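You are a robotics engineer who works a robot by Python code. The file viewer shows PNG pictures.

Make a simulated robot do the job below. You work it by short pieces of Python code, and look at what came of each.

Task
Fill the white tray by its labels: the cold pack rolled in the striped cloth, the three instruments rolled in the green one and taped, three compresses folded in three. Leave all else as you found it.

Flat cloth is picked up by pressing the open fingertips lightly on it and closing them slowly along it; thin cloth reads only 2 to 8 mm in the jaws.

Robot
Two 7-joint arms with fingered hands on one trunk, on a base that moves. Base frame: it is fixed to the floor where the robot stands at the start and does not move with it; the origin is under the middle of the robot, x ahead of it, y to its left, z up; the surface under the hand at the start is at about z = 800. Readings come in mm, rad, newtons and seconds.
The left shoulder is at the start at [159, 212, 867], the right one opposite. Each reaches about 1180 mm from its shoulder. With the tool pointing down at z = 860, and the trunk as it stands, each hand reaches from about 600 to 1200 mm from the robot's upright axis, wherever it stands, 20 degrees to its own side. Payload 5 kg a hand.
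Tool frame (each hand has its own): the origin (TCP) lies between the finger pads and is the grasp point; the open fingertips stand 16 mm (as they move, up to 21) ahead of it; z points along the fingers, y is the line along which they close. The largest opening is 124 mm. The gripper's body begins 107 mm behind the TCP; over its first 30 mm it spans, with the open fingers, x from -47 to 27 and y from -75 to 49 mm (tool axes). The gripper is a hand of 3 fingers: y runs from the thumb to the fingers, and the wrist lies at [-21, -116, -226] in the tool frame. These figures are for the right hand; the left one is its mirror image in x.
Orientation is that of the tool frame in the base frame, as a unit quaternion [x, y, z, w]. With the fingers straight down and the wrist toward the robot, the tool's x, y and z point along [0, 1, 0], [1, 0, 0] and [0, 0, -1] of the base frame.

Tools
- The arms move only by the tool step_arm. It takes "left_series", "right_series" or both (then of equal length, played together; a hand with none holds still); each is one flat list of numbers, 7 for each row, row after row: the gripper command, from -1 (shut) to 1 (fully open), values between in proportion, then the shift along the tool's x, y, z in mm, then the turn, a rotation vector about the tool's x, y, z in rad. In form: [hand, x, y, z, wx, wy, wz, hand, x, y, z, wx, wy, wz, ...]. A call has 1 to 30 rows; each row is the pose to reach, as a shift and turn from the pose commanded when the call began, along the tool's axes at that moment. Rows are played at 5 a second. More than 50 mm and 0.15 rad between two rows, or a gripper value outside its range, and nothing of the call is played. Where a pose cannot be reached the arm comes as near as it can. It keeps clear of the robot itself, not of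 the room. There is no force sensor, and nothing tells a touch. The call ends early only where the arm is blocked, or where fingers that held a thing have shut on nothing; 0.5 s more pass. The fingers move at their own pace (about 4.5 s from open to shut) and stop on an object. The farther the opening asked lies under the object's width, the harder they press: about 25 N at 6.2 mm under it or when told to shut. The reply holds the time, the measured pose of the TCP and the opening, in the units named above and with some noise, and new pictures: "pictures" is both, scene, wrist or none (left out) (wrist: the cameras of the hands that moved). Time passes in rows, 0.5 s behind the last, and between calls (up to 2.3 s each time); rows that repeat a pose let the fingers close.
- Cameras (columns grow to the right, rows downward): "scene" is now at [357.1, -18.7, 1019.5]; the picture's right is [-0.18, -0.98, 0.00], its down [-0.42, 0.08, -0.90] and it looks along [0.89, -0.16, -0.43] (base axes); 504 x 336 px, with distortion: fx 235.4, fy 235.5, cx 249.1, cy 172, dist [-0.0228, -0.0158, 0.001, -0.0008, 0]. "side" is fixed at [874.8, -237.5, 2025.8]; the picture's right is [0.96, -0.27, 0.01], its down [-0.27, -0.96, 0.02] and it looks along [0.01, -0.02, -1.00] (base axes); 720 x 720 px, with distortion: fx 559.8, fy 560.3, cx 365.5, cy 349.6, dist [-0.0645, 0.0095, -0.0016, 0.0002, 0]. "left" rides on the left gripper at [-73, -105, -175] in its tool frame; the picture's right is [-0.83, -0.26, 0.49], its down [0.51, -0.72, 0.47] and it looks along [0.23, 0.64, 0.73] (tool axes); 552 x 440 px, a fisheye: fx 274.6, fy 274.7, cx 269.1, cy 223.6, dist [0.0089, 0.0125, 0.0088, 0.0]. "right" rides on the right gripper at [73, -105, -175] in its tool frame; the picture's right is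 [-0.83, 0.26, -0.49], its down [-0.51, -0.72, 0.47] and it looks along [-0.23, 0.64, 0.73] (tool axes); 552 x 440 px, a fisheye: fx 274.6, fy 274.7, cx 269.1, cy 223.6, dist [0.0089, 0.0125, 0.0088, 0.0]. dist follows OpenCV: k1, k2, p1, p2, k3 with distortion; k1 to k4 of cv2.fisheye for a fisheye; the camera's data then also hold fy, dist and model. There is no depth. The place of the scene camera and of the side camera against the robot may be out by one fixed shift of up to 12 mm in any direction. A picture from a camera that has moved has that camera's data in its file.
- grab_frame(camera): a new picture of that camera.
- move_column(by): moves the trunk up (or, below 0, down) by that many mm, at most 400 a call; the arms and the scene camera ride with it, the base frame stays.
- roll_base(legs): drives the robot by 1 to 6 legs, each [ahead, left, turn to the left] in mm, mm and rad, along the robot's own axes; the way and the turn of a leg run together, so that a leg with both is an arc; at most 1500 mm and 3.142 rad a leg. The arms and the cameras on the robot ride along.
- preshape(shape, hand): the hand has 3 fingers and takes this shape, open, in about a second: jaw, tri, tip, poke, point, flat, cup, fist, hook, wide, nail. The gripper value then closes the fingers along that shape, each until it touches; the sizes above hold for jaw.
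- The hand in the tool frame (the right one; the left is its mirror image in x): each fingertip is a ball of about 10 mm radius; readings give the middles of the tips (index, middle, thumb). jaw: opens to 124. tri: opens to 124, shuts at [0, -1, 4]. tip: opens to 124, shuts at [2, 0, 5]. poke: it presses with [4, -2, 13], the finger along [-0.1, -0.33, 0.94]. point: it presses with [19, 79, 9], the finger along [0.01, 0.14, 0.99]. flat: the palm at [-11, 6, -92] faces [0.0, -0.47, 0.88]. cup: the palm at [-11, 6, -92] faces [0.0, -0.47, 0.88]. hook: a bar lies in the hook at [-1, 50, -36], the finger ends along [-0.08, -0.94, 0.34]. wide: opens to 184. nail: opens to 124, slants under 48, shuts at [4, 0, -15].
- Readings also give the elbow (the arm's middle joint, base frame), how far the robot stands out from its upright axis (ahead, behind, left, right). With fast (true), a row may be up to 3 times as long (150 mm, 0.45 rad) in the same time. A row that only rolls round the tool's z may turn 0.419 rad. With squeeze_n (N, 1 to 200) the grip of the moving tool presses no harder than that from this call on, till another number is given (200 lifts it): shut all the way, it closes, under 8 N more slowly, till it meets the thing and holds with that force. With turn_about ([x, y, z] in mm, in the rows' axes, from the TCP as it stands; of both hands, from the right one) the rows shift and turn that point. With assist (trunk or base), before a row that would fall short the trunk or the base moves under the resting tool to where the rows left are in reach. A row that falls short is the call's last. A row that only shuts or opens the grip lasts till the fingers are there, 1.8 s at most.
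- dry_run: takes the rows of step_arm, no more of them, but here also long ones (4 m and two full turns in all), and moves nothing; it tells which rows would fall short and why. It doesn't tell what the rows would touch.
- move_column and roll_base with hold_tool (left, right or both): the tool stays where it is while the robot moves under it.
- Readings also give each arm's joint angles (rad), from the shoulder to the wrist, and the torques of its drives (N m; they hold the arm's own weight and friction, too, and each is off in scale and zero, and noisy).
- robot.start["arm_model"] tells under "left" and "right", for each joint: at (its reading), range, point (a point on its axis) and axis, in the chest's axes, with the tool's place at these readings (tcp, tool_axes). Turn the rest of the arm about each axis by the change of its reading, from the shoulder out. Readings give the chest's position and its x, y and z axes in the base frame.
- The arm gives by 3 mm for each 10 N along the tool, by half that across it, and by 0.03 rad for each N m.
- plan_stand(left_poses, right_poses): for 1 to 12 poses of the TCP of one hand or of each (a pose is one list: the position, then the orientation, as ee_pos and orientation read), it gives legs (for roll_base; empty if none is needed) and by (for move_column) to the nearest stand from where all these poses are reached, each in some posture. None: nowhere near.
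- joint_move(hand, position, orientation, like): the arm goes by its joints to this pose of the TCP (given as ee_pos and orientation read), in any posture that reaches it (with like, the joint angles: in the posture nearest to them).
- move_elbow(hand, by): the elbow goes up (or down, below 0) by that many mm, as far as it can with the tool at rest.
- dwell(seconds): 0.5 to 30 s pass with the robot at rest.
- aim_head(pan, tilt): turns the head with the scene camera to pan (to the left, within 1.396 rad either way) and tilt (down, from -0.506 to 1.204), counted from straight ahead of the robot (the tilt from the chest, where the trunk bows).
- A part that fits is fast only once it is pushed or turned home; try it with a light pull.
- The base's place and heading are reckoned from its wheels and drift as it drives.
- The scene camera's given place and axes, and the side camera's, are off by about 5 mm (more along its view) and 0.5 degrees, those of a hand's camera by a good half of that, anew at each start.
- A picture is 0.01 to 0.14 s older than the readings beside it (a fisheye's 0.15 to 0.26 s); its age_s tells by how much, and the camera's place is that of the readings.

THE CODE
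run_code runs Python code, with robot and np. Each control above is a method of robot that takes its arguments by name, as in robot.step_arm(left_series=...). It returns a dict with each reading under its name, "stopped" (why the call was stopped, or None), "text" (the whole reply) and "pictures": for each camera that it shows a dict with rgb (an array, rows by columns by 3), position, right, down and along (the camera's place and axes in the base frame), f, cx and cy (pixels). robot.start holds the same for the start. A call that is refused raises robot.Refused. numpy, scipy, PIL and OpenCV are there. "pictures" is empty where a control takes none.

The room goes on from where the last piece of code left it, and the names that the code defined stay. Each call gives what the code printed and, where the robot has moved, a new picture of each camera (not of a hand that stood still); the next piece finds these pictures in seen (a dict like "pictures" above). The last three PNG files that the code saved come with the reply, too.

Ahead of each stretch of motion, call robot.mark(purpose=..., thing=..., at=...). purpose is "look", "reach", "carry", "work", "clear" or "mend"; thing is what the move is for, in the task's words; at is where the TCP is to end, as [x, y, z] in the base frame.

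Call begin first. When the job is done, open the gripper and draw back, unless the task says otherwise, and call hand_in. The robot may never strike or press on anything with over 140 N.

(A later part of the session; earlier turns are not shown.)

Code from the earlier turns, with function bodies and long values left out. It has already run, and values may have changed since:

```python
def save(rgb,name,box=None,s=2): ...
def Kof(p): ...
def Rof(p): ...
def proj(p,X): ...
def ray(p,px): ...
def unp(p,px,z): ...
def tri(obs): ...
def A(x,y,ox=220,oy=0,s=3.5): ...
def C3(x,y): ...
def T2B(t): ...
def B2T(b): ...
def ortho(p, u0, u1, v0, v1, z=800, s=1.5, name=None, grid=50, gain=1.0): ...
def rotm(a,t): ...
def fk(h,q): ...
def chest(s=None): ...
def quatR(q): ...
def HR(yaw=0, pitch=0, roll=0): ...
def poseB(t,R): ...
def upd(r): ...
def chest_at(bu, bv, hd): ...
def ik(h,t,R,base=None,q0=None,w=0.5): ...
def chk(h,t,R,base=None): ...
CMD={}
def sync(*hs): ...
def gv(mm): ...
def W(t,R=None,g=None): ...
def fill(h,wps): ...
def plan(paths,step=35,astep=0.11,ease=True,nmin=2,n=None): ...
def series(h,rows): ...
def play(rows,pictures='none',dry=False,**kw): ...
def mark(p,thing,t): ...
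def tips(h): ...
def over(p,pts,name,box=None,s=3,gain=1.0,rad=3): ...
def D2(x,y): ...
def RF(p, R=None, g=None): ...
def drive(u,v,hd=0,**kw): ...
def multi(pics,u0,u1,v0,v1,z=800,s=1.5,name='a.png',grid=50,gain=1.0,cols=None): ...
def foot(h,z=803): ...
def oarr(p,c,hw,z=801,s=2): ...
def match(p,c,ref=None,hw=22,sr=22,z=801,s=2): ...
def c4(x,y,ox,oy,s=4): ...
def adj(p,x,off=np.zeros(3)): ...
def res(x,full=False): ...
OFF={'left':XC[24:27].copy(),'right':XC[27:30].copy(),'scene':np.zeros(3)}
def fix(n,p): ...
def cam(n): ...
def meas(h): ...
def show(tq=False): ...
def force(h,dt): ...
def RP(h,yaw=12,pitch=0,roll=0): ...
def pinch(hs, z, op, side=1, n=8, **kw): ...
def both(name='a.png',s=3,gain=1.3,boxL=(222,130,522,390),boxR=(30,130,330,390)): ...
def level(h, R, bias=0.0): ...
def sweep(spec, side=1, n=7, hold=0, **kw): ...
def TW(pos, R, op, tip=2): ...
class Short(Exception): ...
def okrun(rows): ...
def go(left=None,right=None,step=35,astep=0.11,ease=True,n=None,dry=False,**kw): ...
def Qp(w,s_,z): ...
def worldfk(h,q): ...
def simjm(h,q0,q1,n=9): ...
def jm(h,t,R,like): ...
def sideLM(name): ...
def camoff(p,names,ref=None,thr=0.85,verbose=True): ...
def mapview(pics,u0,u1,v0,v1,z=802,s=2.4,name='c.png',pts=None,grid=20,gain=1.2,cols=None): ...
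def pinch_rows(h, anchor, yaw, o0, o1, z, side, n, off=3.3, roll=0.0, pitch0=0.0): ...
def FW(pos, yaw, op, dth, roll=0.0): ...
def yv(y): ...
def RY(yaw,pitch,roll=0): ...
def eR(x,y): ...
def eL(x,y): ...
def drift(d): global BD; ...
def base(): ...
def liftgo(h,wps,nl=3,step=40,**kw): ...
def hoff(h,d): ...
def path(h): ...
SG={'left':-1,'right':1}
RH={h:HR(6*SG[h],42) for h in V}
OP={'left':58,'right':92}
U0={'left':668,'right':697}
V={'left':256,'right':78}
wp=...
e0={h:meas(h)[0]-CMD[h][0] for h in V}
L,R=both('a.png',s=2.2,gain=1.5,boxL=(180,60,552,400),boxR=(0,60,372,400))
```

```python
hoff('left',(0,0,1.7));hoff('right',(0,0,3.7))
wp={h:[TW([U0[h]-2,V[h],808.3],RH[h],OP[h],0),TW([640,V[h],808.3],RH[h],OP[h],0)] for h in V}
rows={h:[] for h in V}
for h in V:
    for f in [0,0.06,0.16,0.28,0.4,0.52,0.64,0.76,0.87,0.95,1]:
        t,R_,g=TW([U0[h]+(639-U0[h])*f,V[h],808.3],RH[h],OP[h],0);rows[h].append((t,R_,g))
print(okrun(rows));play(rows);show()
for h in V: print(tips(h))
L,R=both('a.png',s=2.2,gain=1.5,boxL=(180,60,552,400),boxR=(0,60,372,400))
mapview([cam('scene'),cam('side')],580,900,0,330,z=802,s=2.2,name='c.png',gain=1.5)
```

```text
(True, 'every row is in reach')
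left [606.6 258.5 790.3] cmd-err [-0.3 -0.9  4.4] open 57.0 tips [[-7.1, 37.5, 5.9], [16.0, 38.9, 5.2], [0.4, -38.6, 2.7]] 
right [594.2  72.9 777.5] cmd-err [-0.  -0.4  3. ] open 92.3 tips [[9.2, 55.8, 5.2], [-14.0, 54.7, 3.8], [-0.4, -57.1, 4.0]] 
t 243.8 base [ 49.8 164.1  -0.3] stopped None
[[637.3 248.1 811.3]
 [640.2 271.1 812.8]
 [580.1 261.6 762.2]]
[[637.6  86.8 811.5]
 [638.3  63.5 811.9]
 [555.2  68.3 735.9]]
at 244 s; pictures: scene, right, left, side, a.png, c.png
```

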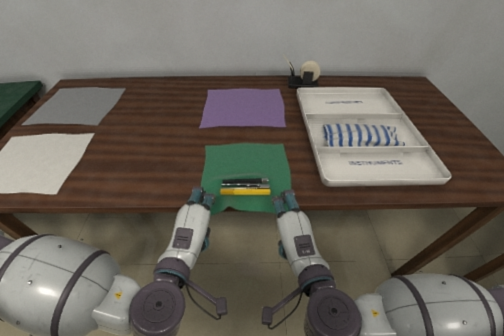

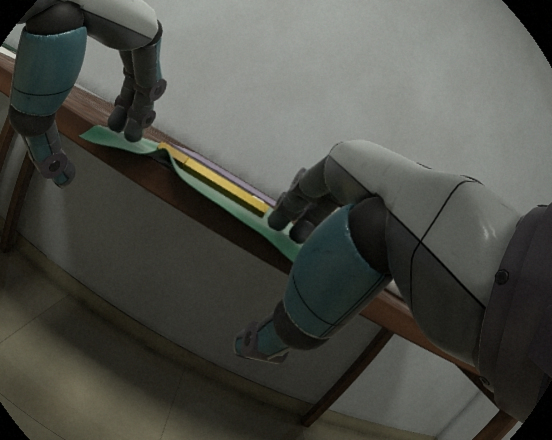

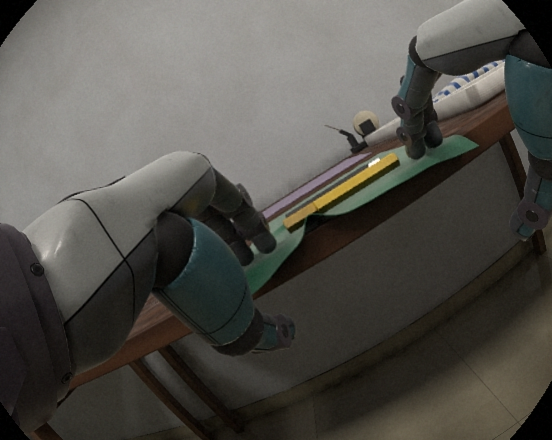

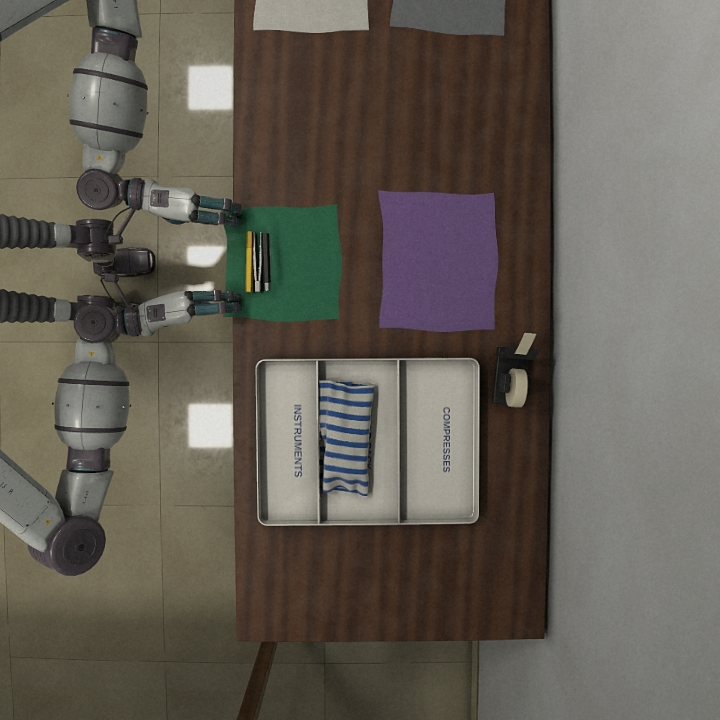

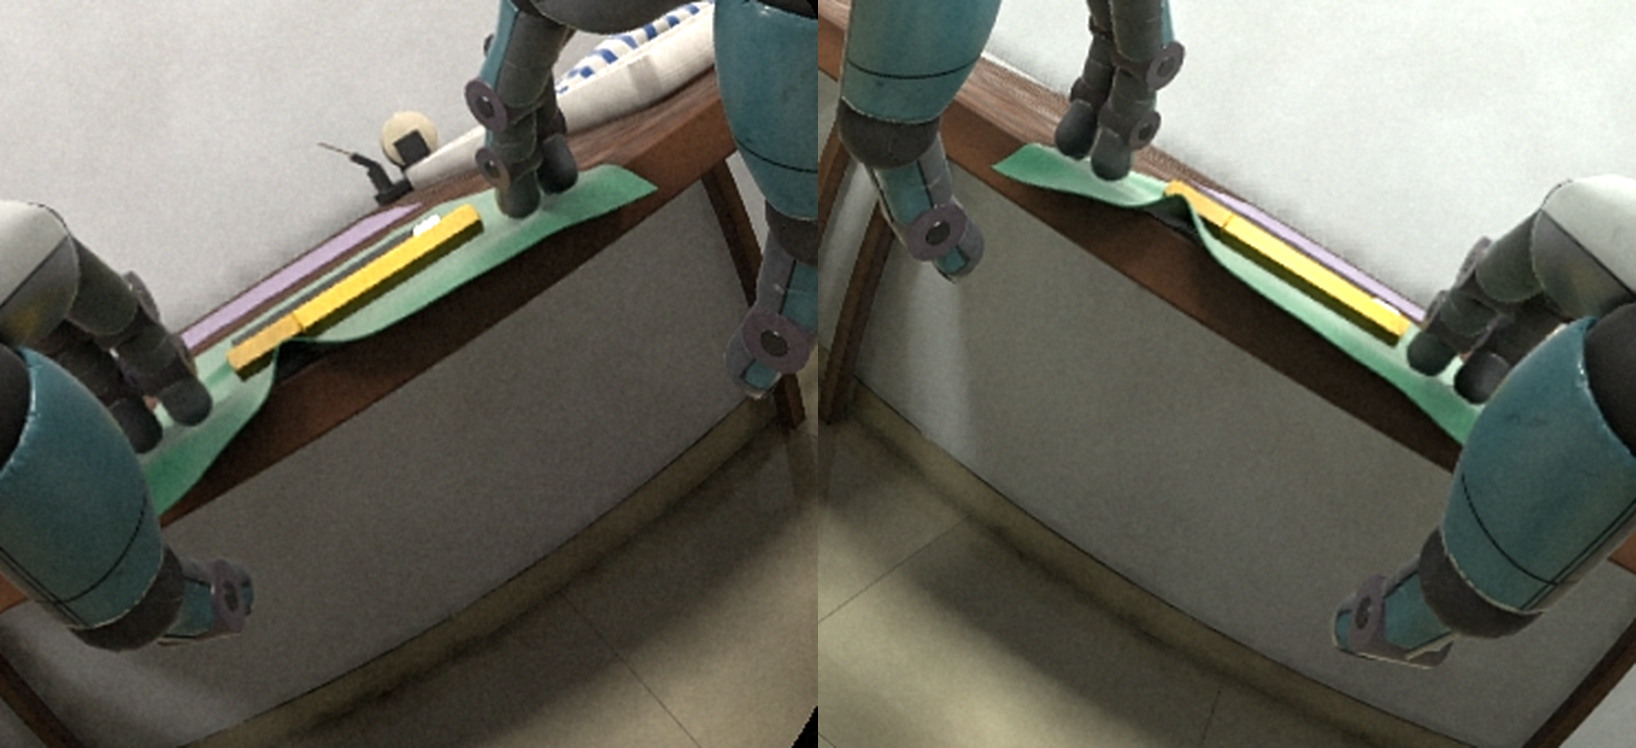

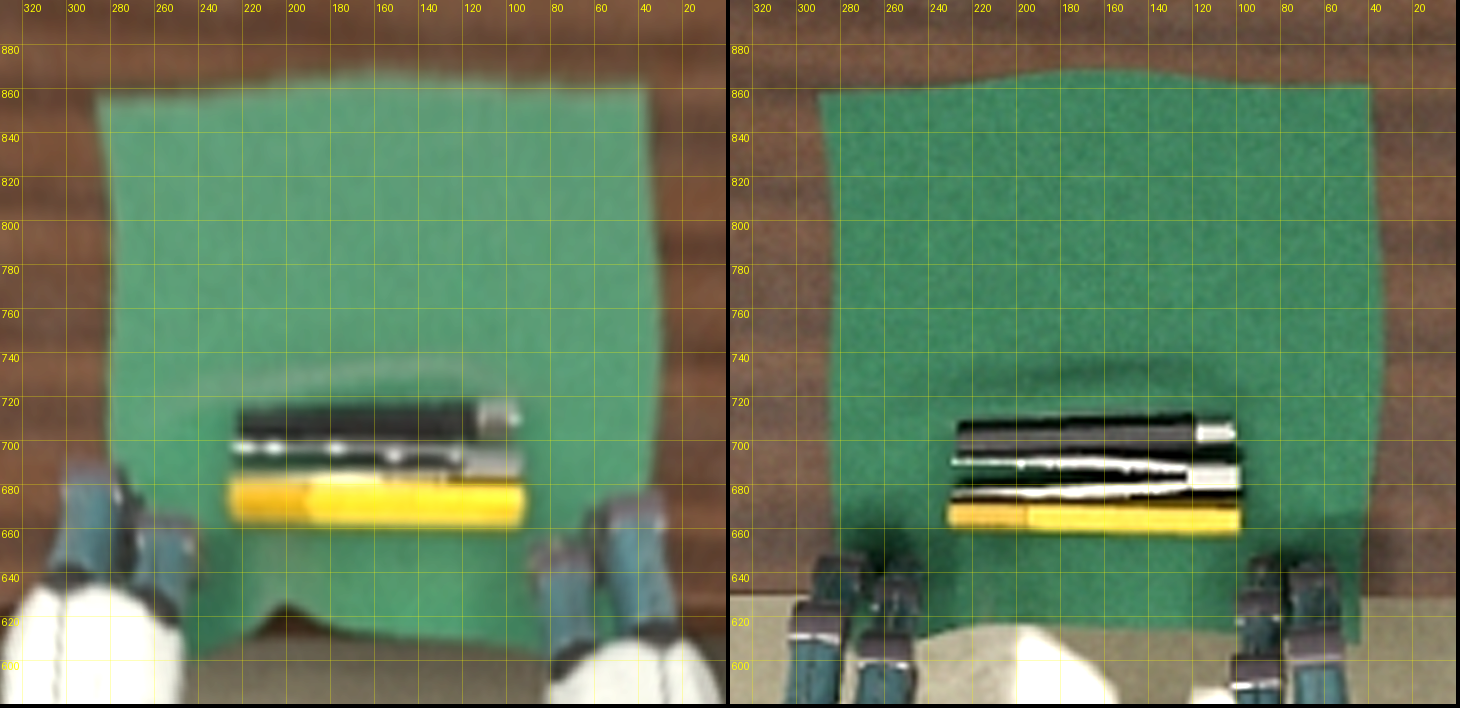

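```python
mark('reach','green cloth near edge',[622,78,812])
rows={h:[] for h in V}
for h in V:
    for i in range(1,15):
        f=i/14;rows[h].append(TW([638-2*f,V[h],814.5],RH[h],OP[h]+(14-OP[h])*f,0))
    for f in(1/3,2/3,1): rows[h].append(TW([636-4*f,V[h],814.5+4*f],RH[h],14*(1-f),0))
    rows[h][-1]=(rows[h][-1][0],RH[h],-1);rows[h]+=[rows[h][-1]]*2
print(okrun(rows));play(rows);show()
for h in V: print(tips(h))
L,R=both('a.png',s=2.2,gain=1.5,boxL=(180,60,552,400),boxR=(0,60,372,400))
```

```text
(True, 'every row is in reach')
left [620.3 256.9 816.1] cmd-err [-1.  -0.3  0.6] open 0.0 tips [[-9.0, 4.5, 5.2], [15.0, 4.1, 5.8], [0.5, -10.0, 4.6]] 
right [620.1  76.  816.2] cmd-err [-1.1 -0.9  0.7] open 0.0 tips [[9.3, 5.7, 6.1], [-15.4, 4.1, 4.3], [0.2, -10.2, 4.9]] 
t 248.2 base [ 49.8 164.1  -0.3] stopped None
[[626.1 247.2 815.3]
 [628.7 271.1 814.5]
 [616.  257.8 806. ]]
[[627.5  86.1 815.5]
 [627.6  61.3 815.9]
 [615.9  75.7 805.8]]
at 249 s; pictures: scene, right, left, side, a.png
```

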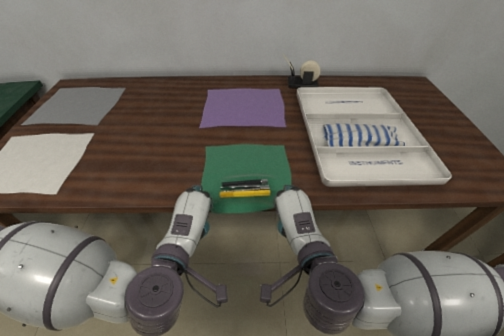

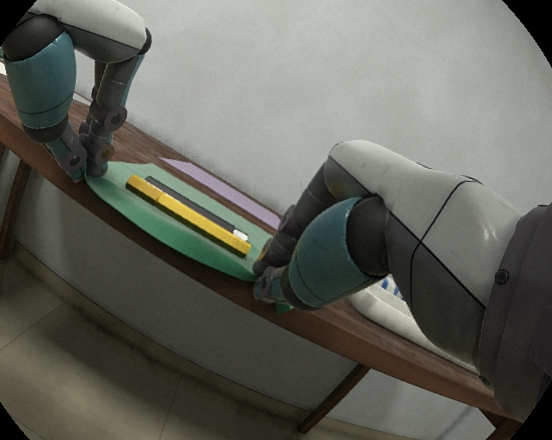

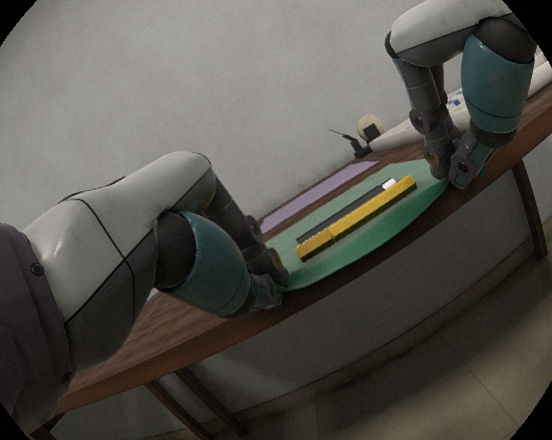

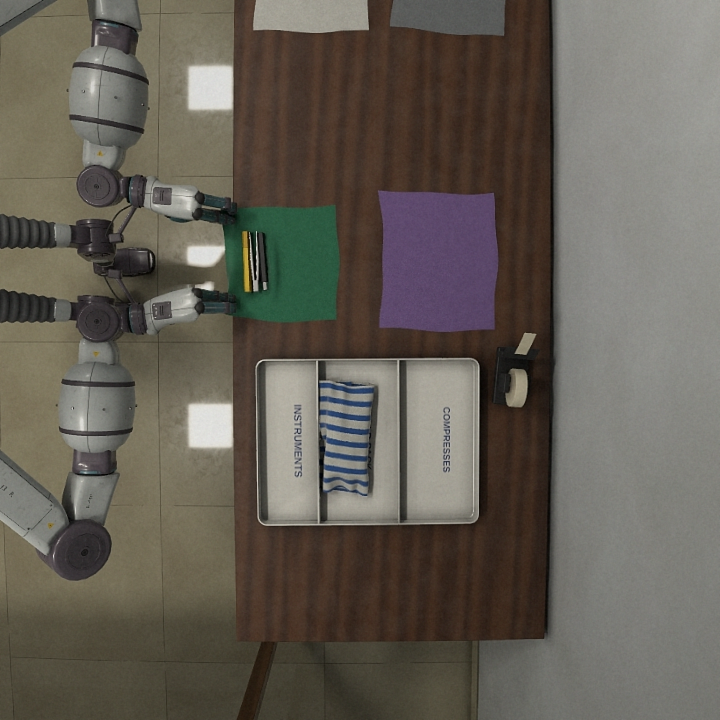

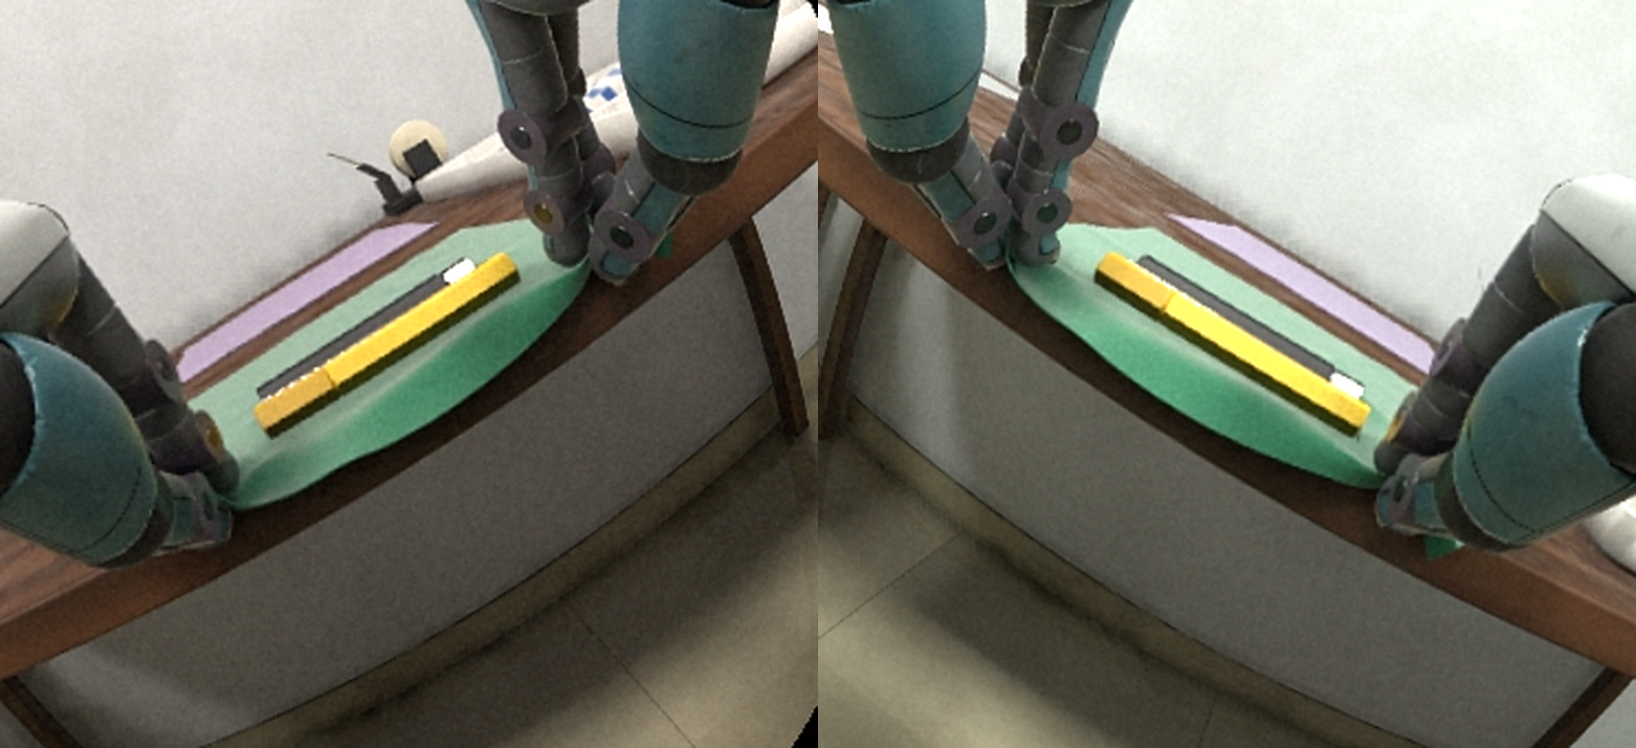

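```python
def CP(c,R,g=None): return W(np.array(c,float)-R@np.array([0,-3,4.8]),R,g)
mark('work','green cloth over the instruments',[727,70,828])
V2={'left':262.5,'right':70.5}
wp={h:[CP([628,(V2[h]+CMD[h][0][1])/2,826],HR(6*SG[h],32)),CP([645,V2[h],840],RP(h,9,15)),CP([670,V2[h],846],RP(h,9,-3)),CP([698,V2[h],841],RP(h,9,-22))] for h in V}
go(**wp,step=9,astep=0.09);show()
L,R=both('a.png',s=2.2,gain=1.5,boxL=(180,60,552,400),boxR=(0,60,372,400))
mapview([cam('scene'),cam('side')],580,900,0,330,z=812,s=2.2,name='c.png',gain=1.5)
```

```text
left [701.2 260.3 846.9] cmd-err [-1.4 -1.7  2.6] open 0.0 tips [[-4.6, 2.7, 3.5], [15.7, 6.6, 5.6], [5.1, -9.3, 4.1]] 
right [701.4  72.1 846.1] cmd-err [-1.1  1.1  1.8] open 0.0 tips [[6.4, 5.0, 4.8], [-15.3, 3.0, 5.1], [-2.3, -10.6, 5.2]] 
t 252.5 base [ 49.9 164.1  -0.3] stopped None
at 252 s; pictures: scene, right, left, side, a.png, c.png
```

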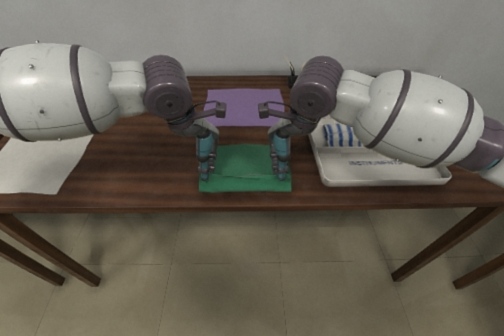

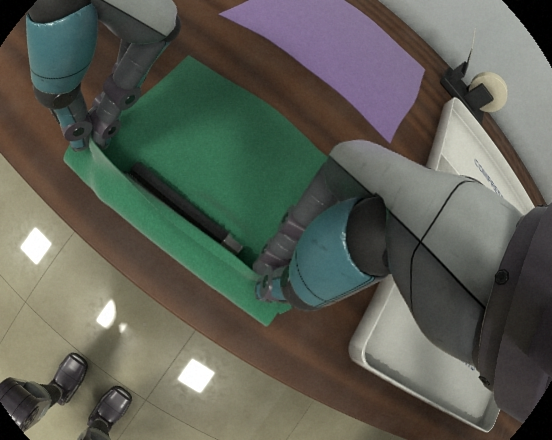

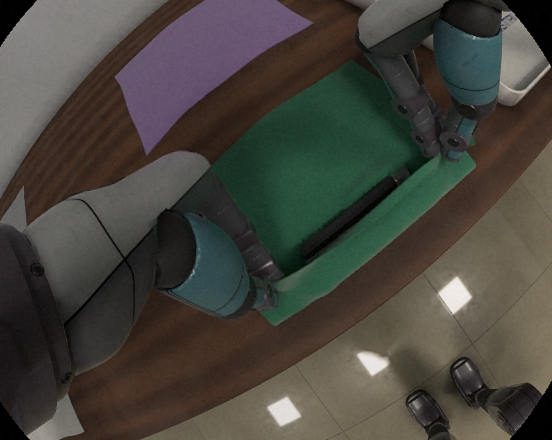

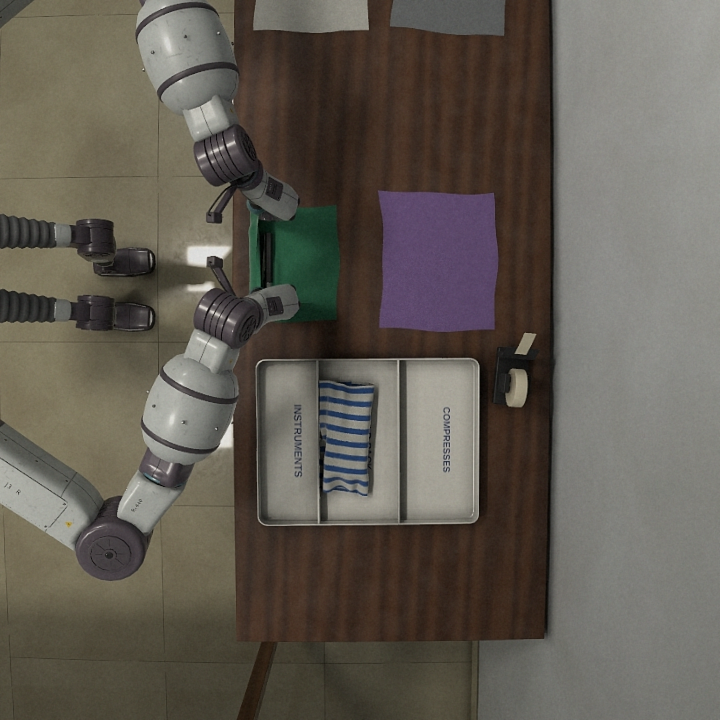

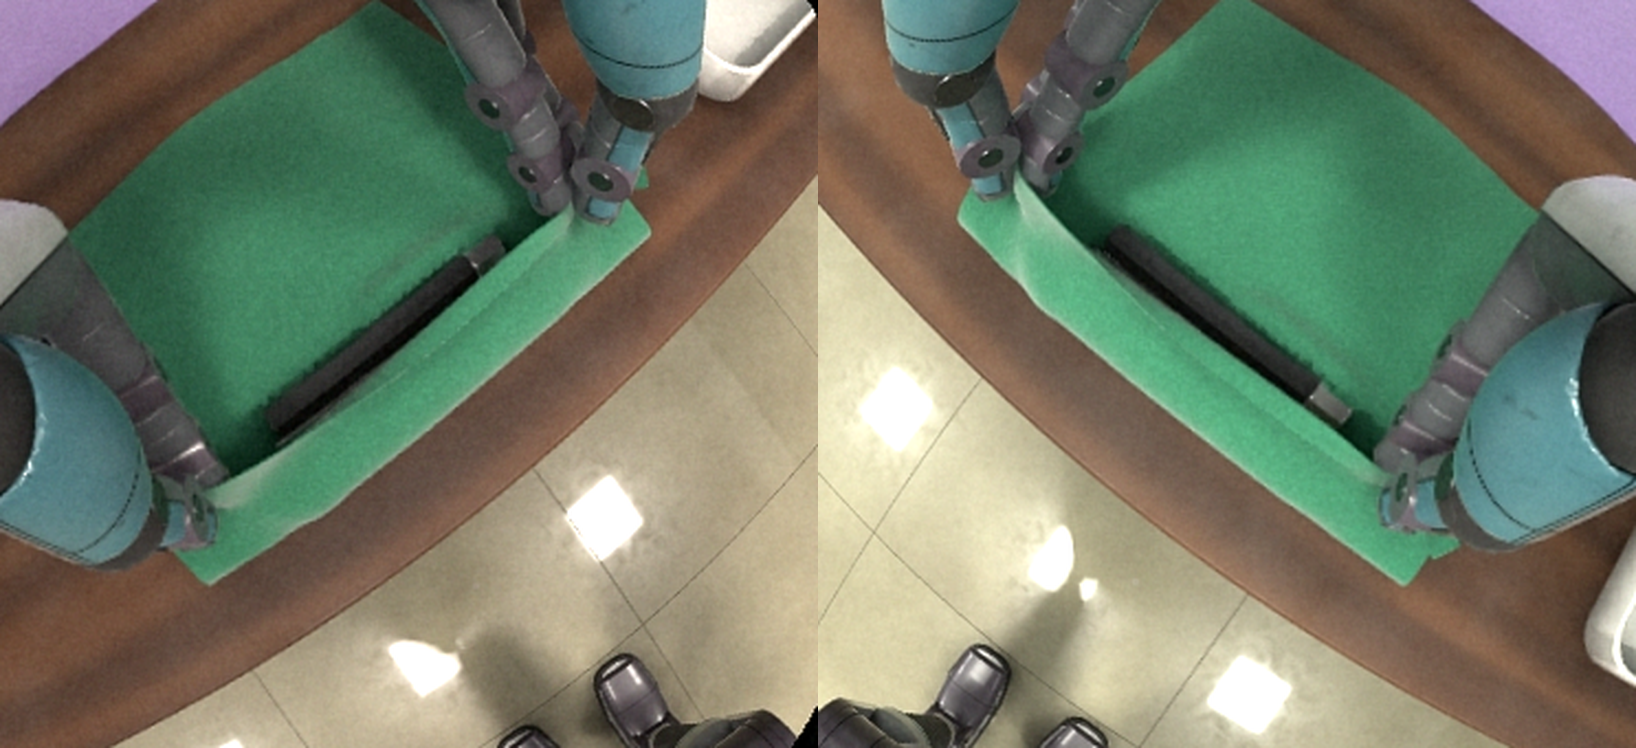

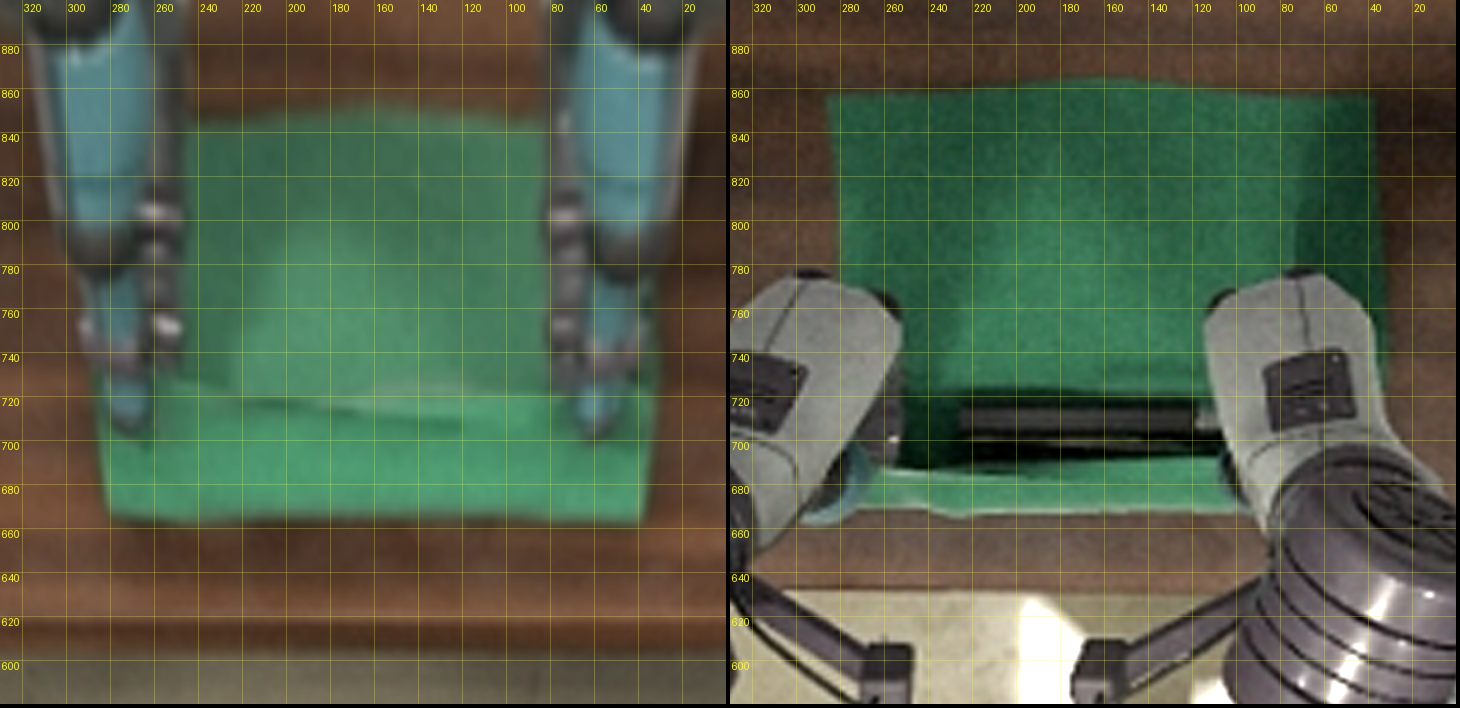

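```python
V2={'left':260.5,'right':72}
wp={h:[CP([718,V2[h],832],RP(h,9,-33)),CP([732,V2[h],822],RP(h,9,-40))] for h in V}
go(**wp,step=9,astep=0.09);show()
for h in V: print(tips(h))
L,R=both('a.png',s=2.2,gain=1.5,boxL=(180,60,552,400),boxR=(0,60,372,400))
mapview([L,R,cam('side')],620,800,20,310,z=815,s=1.8,name='c.png',gain=1.5)
```

```text
left [736.6 259.5 825.3] cmd-err [-0.7 -0.6  1.5] open 0.0 tips [[-4.6, 2.7, 3.5], [16.5, 7.0, 5.1], [5.1, -9.3, 4.1]] 
right [736.2  72.5 825.2] cmd-err [-1.2  0.   1.5] open 0.0 tips [[6.4, 5.0, 4.8], [-15.3, 3.0, 5.1], [-2.0, -8.8, 5.5]] 
t 254.3 base [ 49.8 164.1  -0.3] stopped None
[[735.9 254.5 821.4]
 [740.6 274.6 815.3]
 [727.5 265.9 827.5]]
[[736.1  79.6 819.1]
 [737.1  57.9 817.9]
 [726.3  69.1 826.4]]
at 254 s; pictures: scene, right, left, side, a.png, c.png
```

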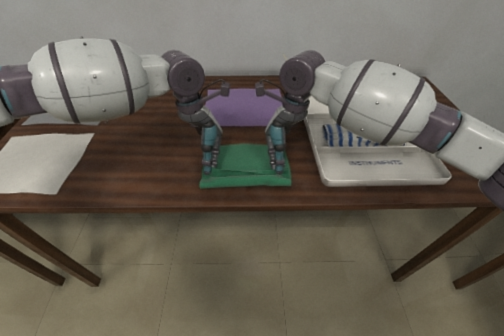

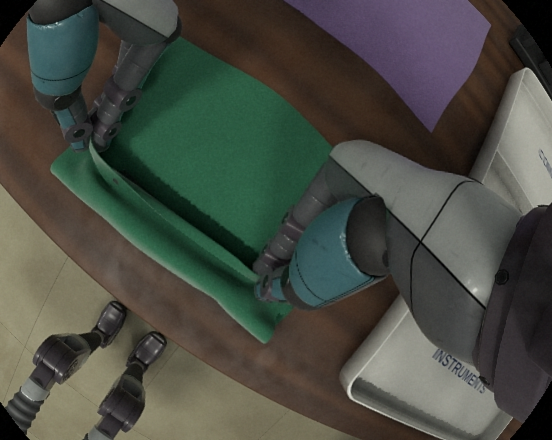

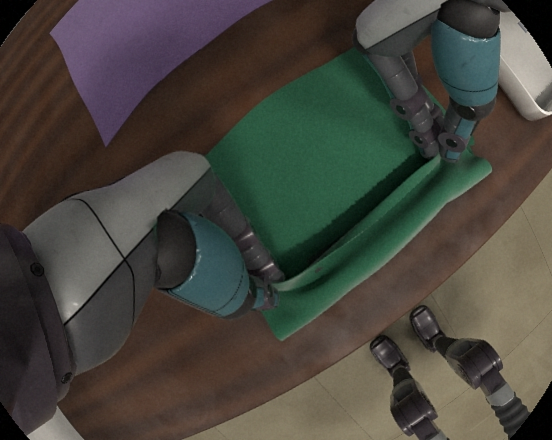

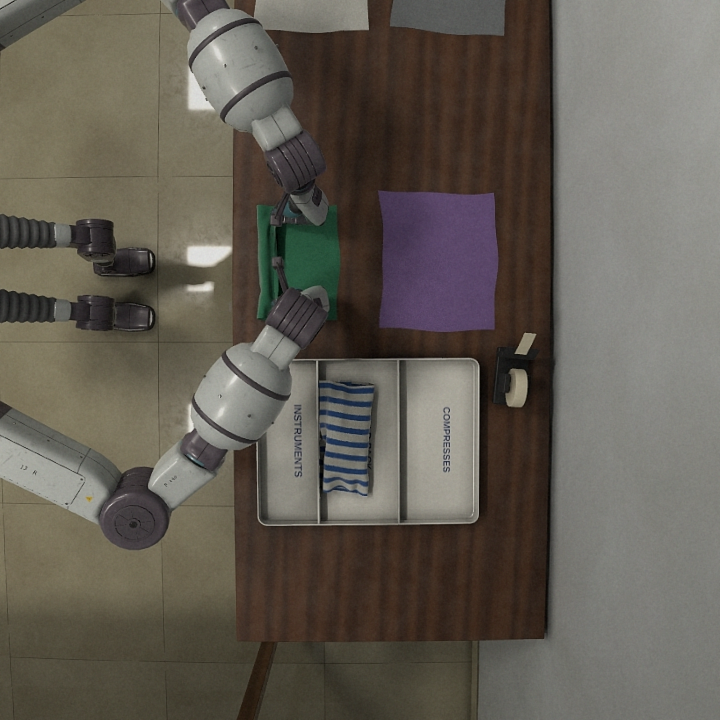

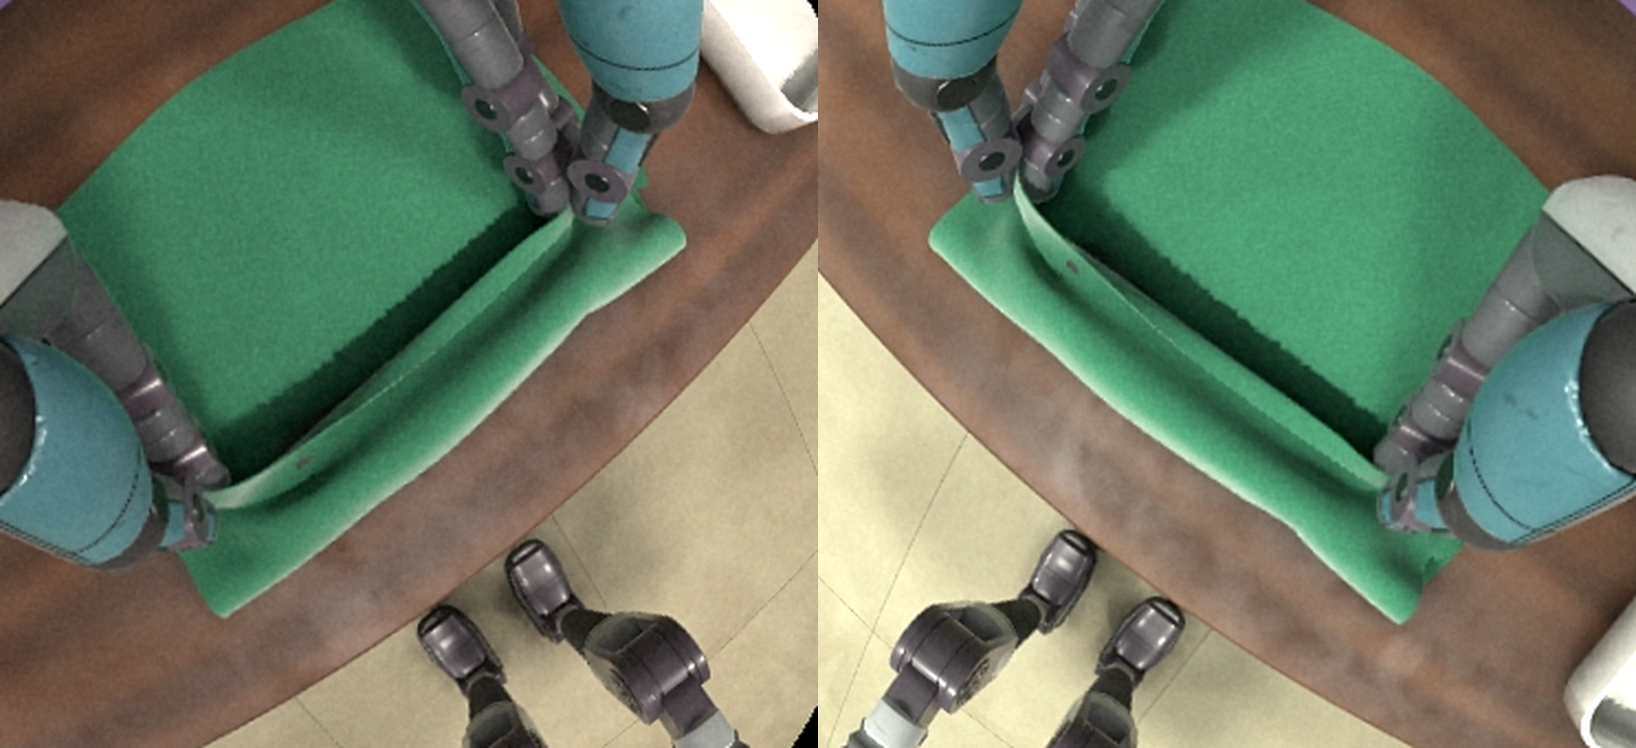

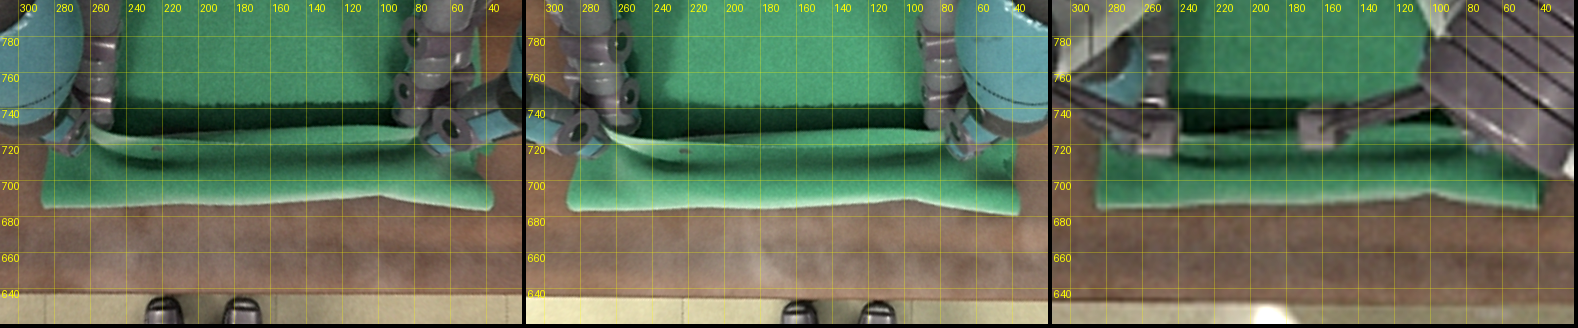

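```python
Sc=cam('scene');Sd=cam('side')
save(np.clip(Sc['rgb']*1.5,0,255).astype(np.uint8),'a.png',(185,125,305,200),12)
print(B2T(Sc['position']),B2T(L['position']),B2T(R['position']),B2T(Sd['position']))
mapview([Sc,L],660,780,20,310,z=822,s=4.5,name='c.png',gain=1.6,cols=1,grid=10)
```

```text
[ 294.5  154.7 1309.7] [ 761.8  203.6 1036.1] [ 759.9  128.5 1033.6] [ 902.2    0.4 2032.5]
at 254 s; pictures: a.png, c.png
```

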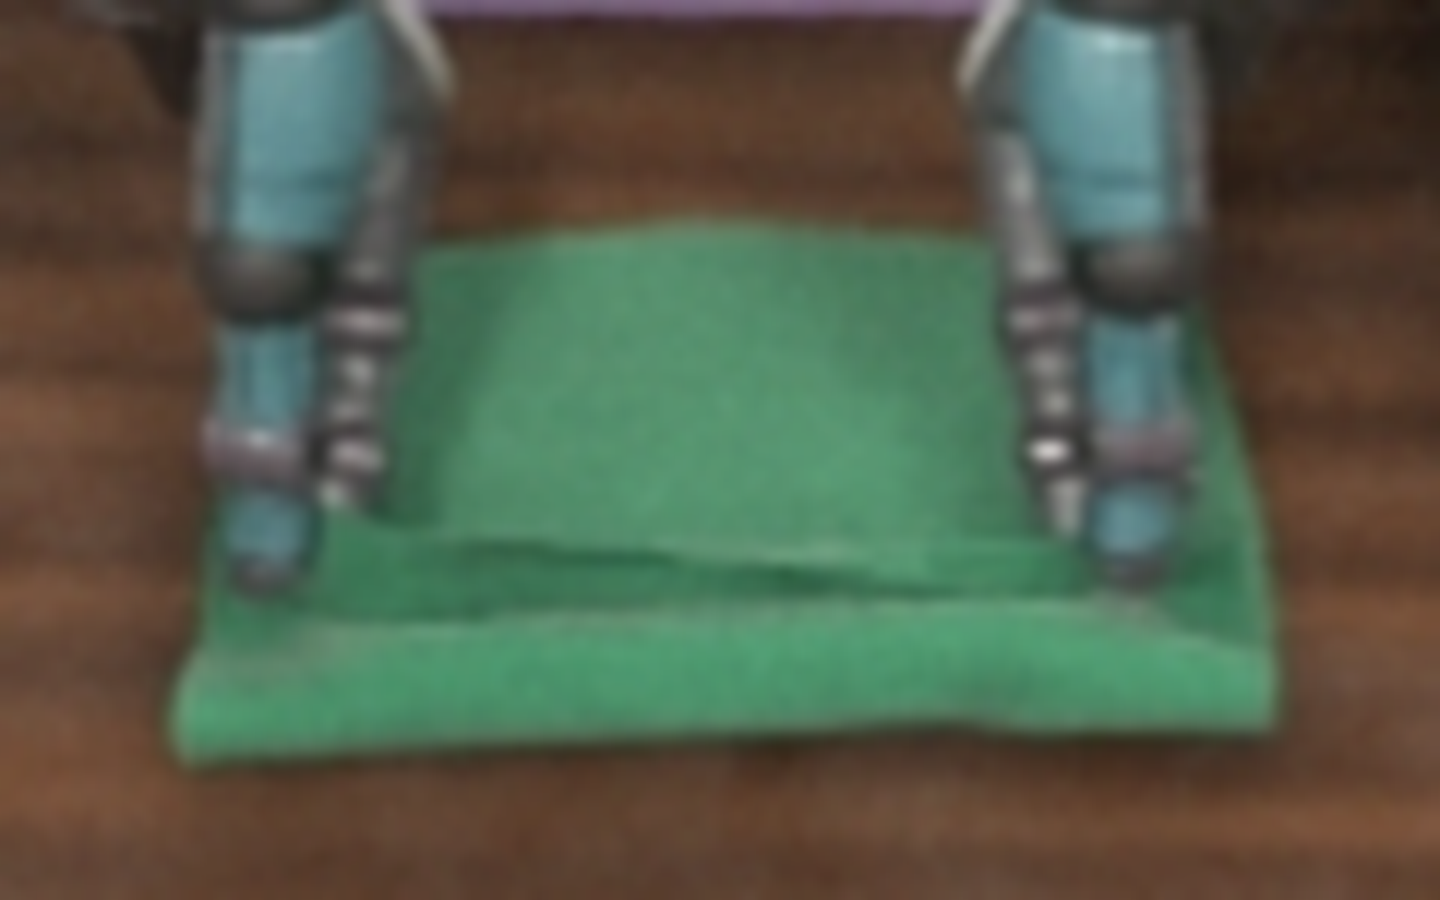

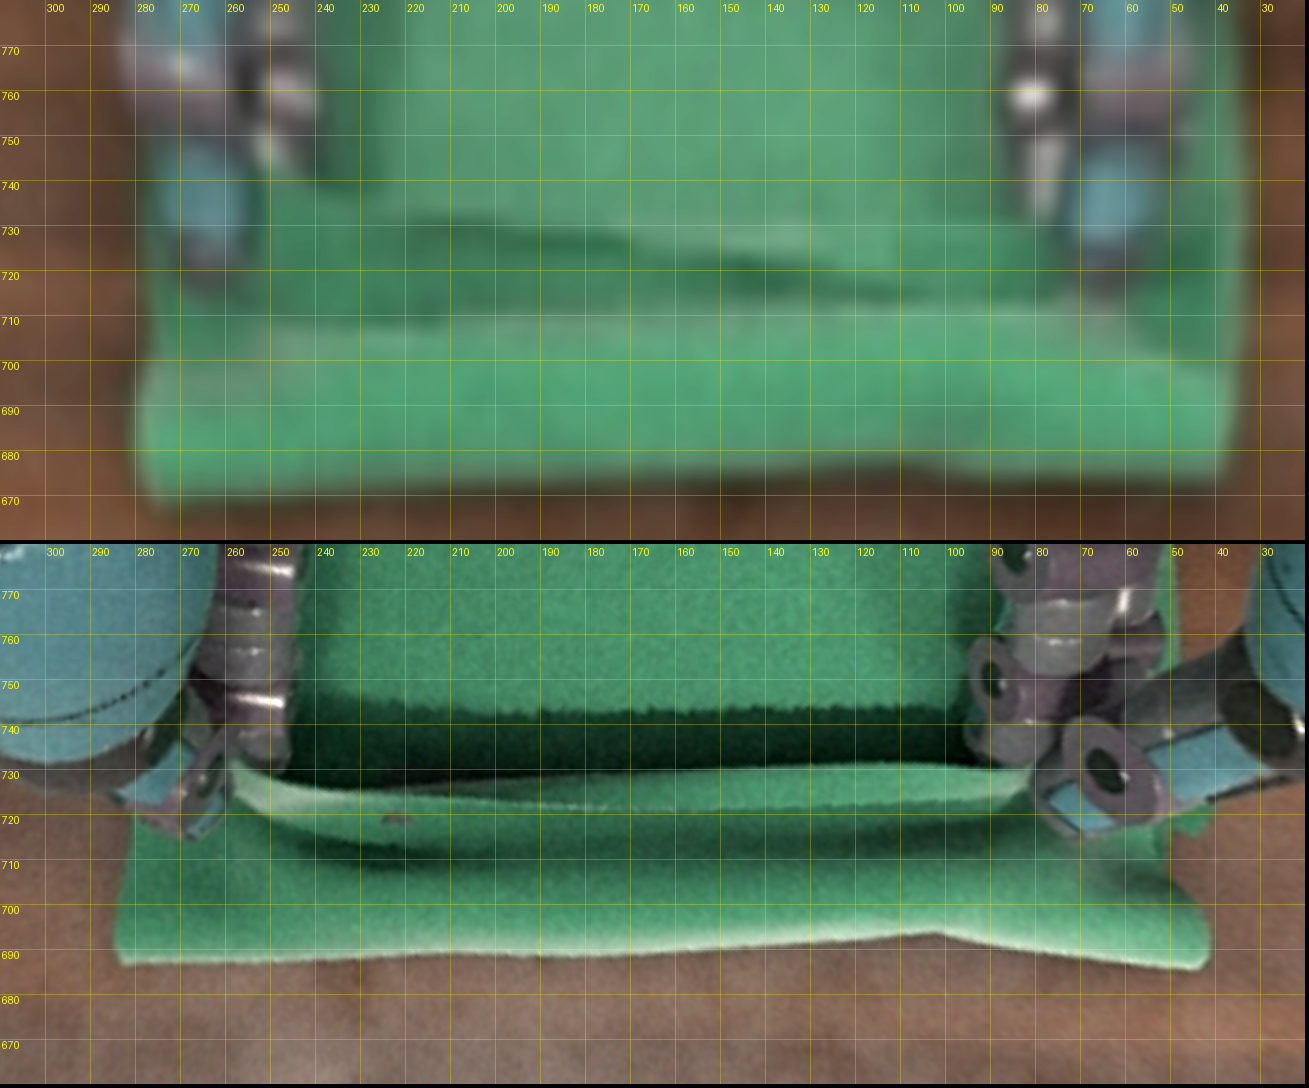

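```python
mark('clear','green cloth flap',[775,72,855])
rows={h:[] for h in V}
for h in V:
    p,R_=CMD[h];f0=p+R_@np.array([0,7,5.])
    for i in range(1,6): rows[h].append(TW(f0+np.array([1.0*i,0,0]),R_,5*i,0))
    for d in([10,0,0],[18,0,1],[27,0,5],[35,0,14],[40,0,26],[42,0,34]): rows[h].append(TW(f0+np.array(d,float),R_,26,0))
print(okrun(rows));r=play(rows);show()
L,R=both('a.png',s=2.2,gain=1.5,boxL=(180,60,552,400),boxR=(0,60,372,400))
Sc=cam('scene');mapview([Sc,L],660,780,20,310,z=815,s=4.5,name='c.png',gain=1.6,cols=1,grid=10)
```

```text
(True, 'every row is in reach')
left [766.6 262.5 869.4] cmd-err [-0.7 -0.1  1.5] open 24.7 tips [[-9.1, 21.2, 5.0], [15.3, 23.0, 5.0], [-0.6, -24.6, 3.4]] 
right [766.7  70.  868.4] cmd-err [-0.6 -0.   0.5] open 26.6 tips [[8.0, 22.6, 5.8], [-16.4, 23.3, 5.2], [-0.2, -24.6, 3.7]] 
t 256.9 base [ 49.8 164.1  -0.3] stopped None
at 257 s; pictures: scene, right, left, side, a.png, c.png
```

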